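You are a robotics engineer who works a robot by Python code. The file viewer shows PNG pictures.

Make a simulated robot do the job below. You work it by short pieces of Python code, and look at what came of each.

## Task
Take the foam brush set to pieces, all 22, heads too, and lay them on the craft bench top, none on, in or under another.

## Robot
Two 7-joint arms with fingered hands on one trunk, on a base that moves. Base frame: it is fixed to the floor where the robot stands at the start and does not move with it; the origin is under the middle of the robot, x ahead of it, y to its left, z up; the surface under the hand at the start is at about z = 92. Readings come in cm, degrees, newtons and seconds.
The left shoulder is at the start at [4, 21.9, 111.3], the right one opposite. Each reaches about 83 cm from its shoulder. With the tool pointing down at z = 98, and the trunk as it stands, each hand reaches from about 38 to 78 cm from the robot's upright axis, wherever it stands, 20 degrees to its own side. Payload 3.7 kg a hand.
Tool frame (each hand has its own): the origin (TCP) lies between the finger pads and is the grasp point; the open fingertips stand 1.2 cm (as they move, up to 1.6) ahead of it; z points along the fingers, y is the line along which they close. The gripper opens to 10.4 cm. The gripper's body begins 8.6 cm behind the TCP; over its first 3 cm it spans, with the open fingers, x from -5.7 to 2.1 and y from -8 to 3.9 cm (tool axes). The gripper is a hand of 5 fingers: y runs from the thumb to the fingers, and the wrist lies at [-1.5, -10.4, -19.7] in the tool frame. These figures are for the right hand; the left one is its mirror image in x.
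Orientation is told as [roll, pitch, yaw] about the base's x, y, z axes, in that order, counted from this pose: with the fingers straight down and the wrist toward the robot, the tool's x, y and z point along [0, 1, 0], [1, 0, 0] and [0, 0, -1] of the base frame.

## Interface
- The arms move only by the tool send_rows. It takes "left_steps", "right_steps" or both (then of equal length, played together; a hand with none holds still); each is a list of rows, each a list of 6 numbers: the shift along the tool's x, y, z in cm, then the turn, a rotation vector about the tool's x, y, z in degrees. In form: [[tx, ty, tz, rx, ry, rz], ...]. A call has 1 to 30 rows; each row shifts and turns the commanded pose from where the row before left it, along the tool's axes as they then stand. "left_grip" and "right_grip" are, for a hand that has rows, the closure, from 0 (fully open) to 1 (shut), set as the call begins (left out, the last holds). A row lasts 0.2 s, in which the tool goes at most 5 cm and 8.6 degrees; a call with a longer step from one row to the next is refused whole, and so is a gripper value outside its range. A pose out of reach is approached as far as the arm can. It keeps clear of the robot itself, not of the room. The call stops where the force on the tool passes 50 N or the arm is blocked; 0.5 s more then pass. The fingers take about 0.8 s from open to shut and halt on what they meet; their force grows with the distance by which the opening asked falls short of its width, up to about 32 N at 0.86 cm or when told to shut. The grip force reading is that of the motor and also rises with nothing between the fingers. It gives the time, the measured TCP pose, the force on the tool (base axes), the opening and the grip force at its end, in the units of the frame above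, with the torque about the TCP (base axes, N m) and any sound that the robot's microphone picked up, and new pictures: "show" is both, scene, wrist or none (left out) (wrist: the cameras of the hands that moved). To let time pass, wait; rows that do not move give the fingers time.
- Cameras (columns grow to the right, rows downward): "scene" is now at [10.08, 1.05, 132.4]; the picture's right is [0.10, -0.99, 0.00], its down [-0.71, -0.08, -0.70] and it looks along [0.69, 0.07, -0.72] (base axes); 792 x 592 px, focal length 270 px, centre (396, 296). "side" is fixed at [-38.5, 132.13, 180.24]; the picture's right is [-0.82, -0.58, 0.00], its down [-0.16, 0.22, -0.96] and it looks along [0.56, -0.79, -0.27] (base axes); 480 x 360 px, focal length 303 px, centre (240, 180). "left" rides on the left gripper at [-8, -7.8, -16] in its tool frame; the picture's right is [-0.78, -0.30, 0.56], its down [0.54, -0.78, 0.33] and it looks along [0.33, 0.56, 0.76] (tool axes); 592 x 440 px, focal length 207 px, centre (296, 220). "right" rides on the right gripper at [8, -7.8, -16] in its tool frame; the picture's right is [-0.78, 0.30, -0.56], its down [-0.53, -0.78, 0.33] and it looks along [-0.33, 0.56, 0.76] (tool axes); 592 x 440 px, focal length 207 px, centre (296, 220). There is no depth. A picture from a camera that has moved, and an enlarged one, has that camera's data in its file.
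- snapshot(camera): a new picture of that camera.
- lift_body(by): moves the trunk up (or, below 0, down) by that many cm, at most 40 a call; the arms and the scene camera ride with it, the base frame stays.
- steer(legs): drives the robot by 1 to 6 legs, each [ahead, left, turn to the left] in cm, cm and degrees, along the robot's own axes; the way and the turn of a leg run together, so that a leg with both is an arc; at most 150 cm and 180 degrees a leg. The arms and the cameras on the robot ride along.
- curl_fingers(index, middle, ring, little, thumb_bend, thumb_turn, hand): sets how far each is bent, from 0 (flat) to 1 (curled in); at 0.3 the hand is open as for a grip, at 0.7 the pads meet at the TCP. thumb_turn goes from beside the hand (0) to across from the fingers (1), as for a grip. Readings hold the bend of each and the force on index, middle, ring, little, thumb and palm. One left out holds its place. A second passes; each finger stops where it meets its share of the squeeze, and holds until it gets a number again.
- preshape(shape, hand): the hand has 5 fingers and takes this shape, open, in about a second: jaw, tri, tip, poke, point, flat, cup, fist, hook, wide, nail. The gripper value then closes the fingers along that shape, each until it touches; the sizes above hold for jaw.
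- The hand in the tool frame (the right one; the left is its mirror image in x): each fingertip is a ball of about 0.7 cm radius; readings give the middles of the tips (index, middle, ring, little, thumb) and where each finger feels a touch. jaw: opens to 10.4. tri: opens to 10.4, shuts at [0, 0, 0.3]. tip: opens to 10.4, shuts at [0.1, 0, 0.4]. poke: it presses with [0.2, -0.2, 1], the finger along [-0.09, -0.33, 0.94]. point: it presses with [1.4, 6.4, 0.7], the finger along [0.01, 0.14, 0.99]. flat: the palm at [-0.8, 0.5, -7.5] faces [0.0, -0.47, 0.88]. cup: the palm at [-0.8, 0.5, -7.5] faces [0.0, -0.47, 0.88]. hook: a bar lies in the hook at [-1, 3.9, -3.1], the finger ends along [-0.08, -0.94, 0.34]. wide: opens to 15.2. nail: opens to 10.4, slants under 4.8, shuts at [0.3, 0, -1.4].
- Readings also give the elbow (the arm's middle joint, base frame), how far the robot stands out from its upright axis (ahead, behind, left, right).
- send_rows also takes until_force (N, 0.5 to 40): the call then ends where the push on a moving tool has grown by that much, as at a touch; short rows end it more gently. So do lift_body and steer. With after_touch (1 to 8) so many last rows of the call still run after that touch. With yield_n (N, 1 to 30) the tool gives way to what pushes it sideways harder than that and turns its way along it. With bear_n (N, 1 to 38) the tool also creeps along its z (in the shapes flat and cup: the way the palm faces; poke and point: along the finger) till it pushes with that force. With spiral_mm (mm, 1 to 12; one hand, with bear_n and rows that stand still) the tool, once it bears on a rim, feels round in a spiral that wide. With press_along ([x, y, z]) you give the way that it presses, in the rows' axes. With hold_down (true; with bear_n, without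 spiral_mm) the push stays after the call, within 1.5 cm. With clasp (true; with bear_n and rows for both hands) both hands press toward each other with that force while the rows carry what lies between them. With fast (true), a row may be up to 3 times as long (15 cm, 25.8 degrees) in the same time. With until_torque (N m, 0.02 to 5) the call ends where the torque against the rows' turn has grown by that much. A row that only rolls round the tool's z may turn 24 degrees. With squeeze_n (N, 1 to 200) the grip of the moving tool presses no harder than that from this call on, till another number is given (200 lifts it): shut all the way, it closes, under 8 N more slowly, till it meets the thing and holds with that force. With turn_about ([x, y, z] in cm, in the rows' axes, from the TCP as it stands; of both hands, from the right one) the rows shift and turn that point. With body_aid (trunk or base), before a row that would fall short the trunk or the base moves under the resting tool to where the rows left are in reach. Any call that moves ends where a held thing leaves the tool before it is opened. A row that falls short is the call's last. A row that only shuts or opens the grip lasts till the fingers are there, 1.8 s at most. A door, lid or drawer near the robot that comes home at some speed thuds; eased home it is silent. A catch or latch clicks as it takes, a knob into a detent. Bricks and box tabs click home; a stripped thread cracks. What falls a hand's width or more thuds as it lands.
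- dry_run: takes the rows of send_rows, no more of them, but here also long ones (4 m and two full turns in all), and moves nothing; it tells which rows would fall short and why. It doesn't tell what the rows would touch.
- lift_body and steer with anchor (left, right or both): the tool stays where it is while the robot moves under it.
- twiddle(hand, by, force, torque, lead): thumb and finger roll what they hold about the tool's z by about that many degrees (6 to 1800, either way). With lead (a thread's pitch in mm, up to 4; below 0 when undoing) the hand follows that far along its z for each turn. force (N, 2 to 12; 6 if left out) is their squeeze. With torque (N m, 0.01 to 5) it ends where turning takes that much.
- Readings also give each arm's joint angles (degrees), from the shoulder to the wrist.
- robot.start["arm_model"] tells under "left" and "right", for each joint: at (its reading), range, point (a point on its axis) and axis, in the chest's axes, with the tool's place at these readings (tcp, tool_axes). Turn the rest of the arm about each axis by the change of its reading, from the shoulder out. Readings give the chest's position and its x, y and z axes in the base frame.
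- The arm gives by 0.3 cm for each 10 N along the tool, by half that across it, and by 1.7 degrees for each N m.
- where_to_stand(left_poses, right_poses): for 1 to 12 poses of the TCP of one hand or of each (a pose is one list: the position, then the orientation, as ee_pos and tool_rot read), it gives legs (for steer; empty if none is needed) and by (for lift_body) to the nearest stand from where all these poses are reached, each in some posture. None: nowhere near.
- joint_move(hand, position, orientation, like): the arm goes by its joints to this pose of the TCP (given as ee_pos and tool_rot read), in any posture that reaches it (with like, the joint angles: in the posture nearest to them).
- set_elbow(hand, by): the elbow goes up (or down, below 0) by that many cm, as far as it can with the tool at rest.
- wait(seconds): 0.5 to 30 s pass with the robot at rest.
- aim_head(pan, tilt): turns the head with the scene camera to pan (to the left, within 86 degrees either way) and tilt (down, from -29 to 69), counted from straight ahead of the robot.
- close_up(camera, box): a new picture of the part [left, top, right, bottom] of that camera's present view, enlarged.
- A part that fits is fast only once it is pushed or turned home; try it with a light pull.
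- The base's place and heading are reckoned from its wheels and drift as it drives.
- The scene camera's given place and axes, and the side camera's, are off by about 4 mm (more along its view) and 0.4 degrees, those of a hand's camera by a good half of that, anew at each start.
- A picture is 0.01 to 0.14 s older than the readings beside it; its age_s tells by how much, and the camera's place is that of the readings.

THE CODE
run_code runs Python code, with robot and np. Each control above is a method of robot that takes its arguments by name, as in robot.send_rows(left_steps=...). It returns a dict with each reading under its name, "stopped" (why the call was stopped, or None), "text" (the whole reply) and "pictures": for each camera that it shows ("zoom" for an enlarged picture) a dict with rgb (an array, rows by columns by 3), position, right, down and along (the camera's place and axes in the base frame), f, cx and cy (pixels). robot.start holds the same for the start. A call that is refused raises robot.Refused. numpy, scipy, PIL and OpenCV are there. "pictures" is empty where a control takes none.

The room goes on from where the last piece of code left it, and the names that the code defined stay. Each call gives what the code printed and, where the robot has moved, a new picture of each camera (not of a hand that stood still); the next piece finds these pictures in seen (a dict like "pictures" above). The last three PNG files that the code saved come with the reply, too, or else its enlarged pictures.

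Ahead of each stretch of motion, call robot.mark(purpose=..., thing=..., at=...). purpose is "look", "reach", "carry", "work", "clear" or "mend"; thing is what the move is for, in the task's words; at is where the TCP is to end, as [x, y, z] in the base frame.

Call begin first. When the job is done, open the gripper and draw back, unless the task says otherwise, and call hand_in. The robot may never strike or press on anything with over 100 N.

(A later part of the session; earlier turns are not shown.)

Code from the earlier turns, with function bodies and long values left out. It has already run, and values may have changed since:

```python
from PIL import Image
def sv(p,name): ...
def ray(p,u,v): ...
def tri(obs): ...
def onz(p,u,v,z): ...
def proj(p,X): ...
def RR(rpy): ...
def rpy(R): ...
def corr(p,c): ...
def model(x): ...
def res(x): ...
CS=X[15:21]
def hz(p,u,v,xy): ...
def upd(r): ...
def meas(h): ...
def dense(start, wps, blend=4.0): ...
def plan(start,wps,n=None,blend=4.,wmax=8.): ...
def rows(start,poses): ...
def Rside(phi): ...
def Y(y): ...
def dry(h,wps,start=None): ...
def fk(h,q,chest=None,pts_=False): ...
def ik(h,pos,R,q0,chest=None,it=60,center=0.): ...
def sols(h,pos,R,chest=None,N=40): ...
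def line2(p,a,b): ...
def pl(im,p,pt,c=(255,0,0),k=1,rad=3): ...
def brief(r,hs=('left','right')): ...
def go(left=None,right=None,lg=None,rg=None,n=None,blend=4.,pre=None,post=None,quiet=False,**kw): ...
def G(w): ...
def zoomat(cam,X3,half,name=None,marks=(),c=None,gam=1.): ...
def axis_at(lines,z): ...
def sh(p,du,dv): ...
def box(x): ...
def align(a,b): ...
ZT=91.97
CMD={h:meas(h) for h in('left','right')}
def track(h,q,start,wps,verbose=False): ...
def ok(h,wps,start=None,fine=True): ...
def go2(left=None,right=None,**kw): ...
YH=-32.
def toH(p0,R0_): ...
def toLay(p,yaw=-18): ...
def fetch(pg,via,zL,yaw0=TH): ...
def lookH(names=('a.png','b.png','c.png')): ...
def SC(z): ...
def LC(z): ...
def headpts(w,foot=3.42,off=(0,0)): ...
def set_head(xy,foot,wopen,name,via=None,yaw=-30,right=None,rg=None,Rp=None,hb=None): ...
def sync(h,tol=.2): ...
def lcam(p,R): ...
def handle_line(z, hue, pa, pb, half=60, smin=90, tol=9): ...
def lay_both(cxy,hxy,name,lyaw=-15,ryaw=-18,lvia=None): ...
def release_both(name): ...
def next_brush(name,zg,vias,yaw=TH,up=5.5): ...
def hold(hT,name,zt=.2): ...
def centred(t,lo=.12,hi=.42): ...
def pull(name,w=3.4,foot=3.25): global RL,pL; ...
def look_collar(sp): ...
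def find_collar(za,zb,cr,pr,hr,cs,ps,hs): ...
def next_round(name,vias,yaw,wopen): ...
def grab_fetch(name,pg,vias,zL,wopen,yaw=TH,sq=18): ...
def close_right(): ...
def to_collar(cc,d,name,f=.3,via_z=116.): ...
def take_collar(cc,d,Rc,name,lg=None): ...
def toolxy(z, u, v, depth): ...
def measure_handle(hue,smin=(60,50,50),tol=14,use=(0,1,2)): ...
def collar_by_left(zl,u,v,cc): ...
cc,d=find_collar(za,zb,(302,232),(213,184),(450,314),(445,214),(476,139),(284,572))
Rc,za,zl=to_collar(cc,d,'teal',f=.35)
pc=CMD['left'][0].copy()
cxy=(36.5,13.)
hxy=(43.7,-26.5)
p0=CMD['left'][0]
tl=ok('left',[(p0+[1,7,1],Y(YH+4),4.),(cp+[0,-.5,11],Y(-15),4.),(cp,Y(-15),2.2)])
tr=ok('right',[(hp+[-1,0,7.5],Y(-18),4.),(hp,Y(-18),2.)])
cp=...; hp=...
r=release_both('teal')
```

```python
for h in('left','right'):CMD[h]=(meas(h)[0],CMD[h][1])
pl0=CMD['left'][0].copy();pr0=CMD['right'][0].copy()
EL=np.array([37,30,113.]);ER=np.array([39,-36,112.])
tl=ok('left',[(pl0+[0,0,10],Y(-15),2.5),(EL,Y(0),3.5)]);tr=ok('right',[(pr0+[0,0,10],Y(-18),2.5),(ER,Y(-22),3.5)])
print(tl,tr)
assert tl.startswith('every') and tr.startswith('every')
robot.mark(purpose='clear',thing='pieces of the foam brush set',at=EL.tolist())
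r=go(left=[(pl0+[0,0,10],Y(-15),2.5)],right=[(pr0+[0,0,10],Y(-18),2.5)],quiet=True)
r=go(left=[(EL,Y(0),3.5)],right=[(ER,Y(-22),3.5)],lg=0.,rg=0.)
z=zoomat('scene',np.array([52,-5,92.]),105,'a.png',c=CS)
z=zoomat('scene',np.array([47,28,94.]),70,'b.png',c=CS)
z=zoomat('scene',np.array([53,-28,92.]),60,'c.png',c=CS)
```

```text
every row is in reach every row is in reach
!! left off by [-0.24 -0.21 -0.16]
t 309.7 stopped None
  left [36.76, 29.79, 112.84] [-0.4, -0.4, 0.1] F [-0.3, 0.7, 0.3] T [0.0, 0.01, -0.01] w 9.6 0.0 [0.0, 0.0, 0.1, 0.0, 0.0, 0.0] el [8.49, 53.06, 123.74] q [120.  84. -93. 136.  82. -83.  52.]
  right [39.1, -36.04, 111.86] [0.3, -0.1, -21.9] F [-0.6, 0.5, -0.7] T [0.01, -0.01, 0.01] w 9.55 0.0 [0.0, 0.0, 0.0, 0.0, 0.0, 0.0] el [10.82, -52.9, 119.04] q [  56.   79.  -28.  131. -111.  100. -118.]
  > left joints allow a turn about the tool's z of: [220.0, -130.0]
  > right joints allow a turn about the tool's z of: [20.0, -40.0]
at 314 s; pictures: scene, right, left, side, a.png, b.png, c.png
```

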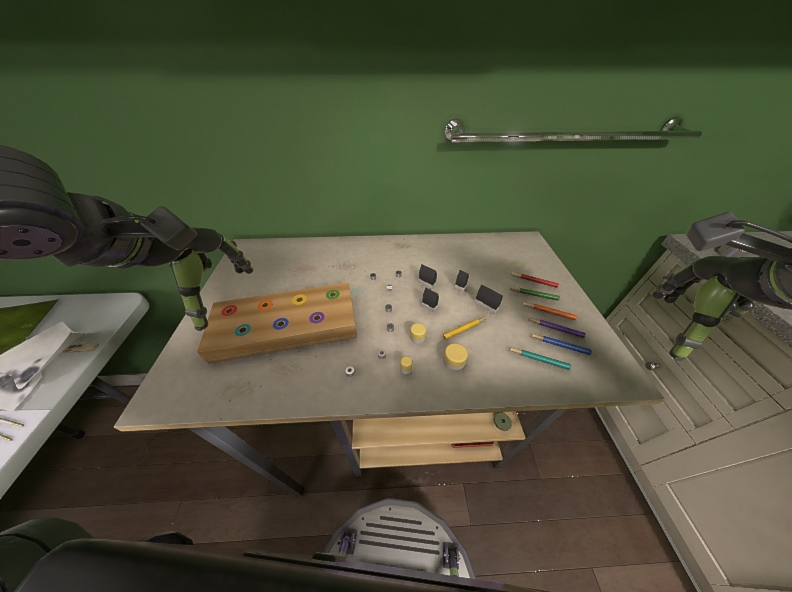

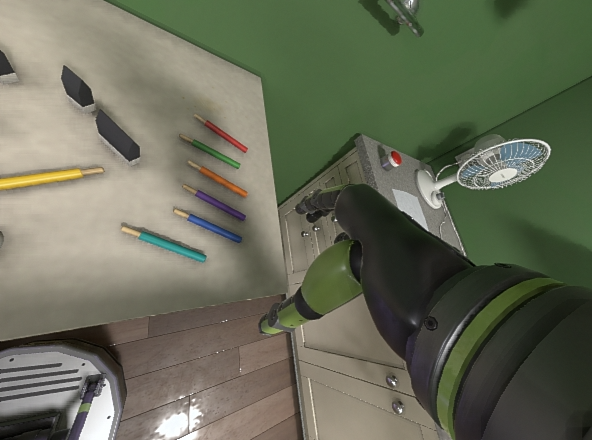

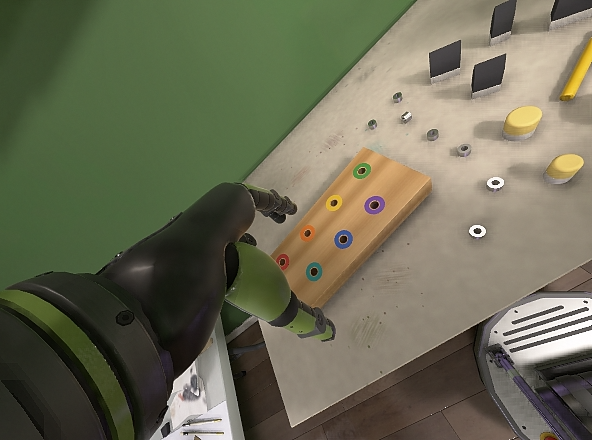

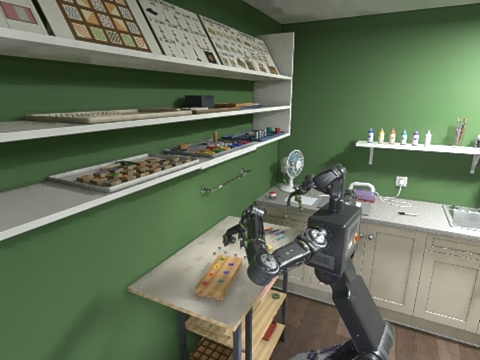

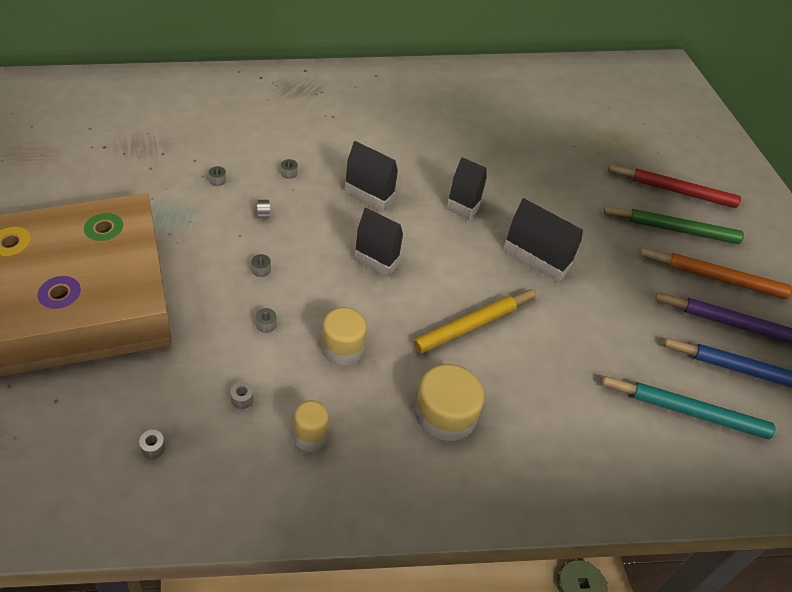

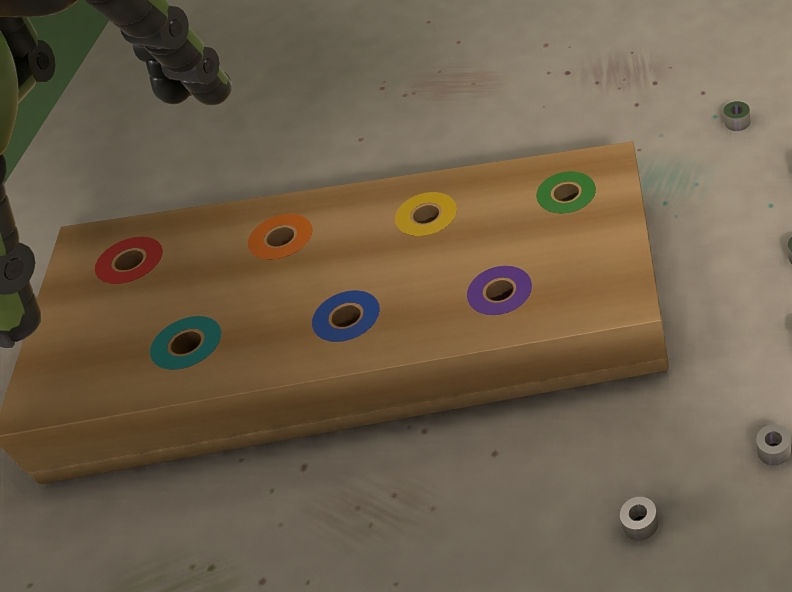

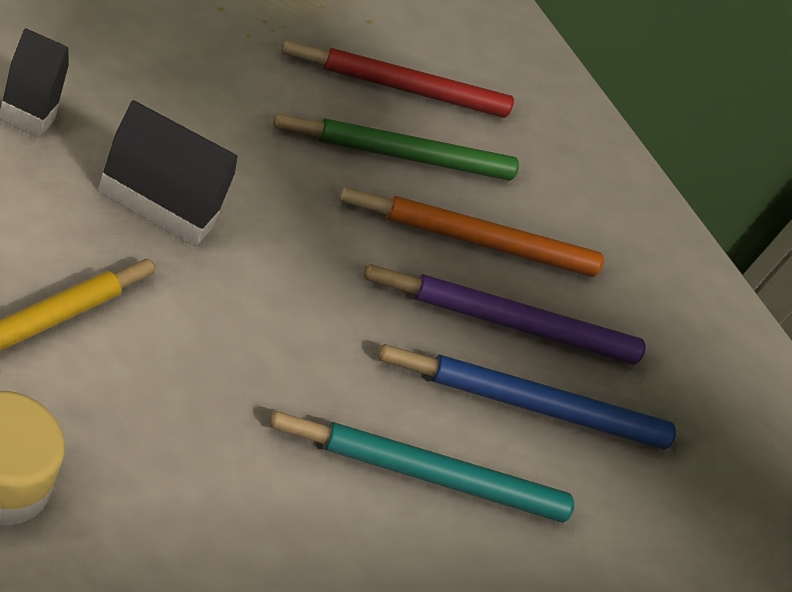

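```python
box=[330,255,610,395]
A=robot.close_up(camera='scene',box=box)['pictures']['zoom']['rgb'].astype(float)
r=robot.wait(seconds=3)
B=robot.close_up(camera='scene',box=box)['pictures']['zoom']['rgb'].astype(float)
import cv2
D=np.abs(cv2.GaussianBlur(A,(0,0),1.5)-cv2.GaussianBlur(B,(0,0),1.5)).max(2)
print(D.max(),(D>25).sum(),[l for l in r['text'].split('\n') if 'heard' in l or 'sound' in l])
Image.fromarray(B.astype(np.uint8)).save('a.png');Image.fromarray(np.clip(D*5,0,255).astype(np.uint8)).save('b.png')
```

```text
3.0037336697267847 0 []
at 321 s; pictures: scene, side, a.png, b.png
```

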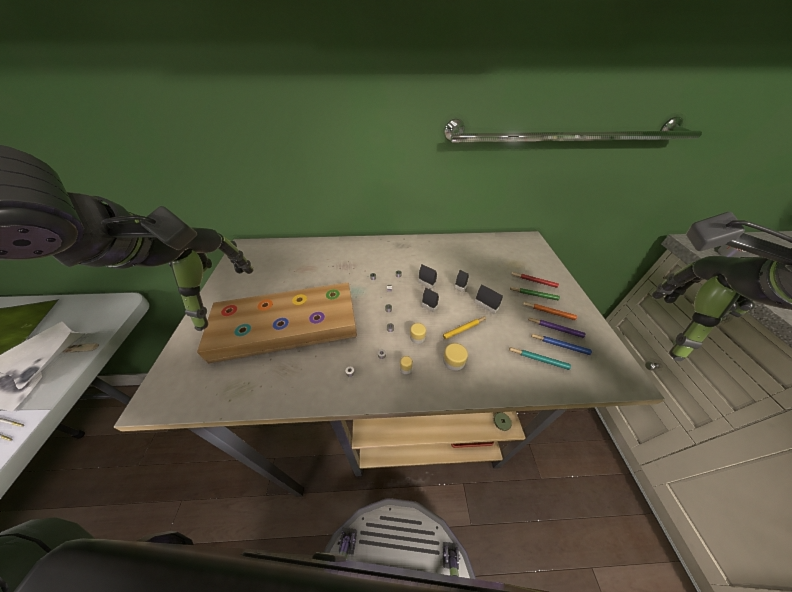

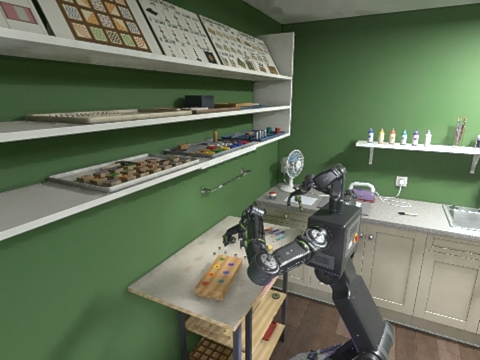

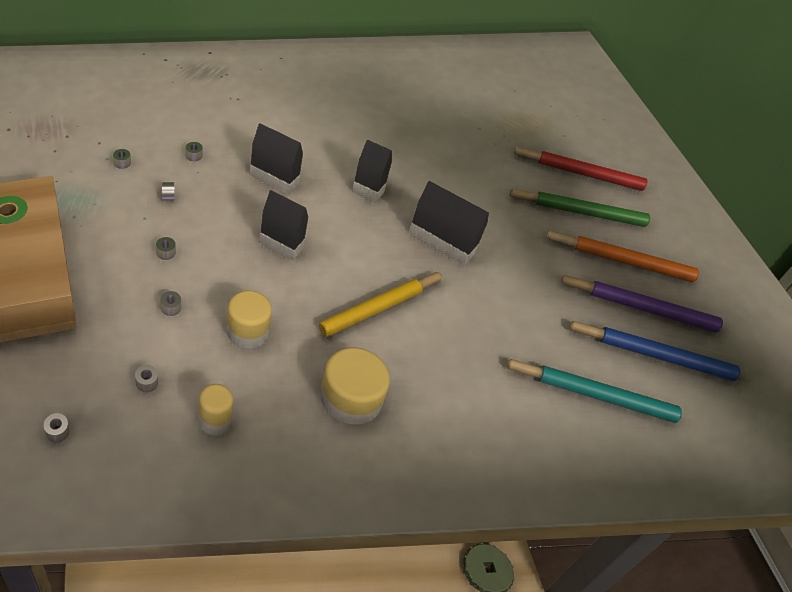

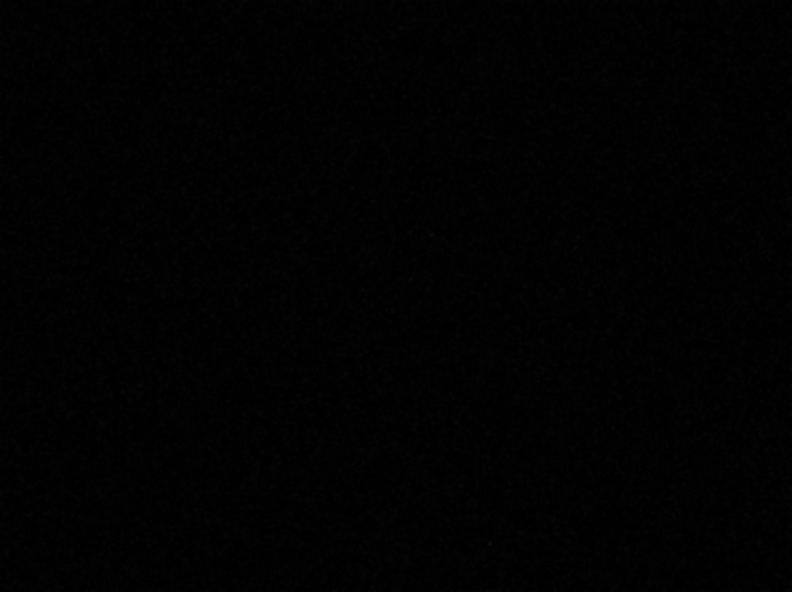

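Request:
hand_in()

```text
Handed in.
```

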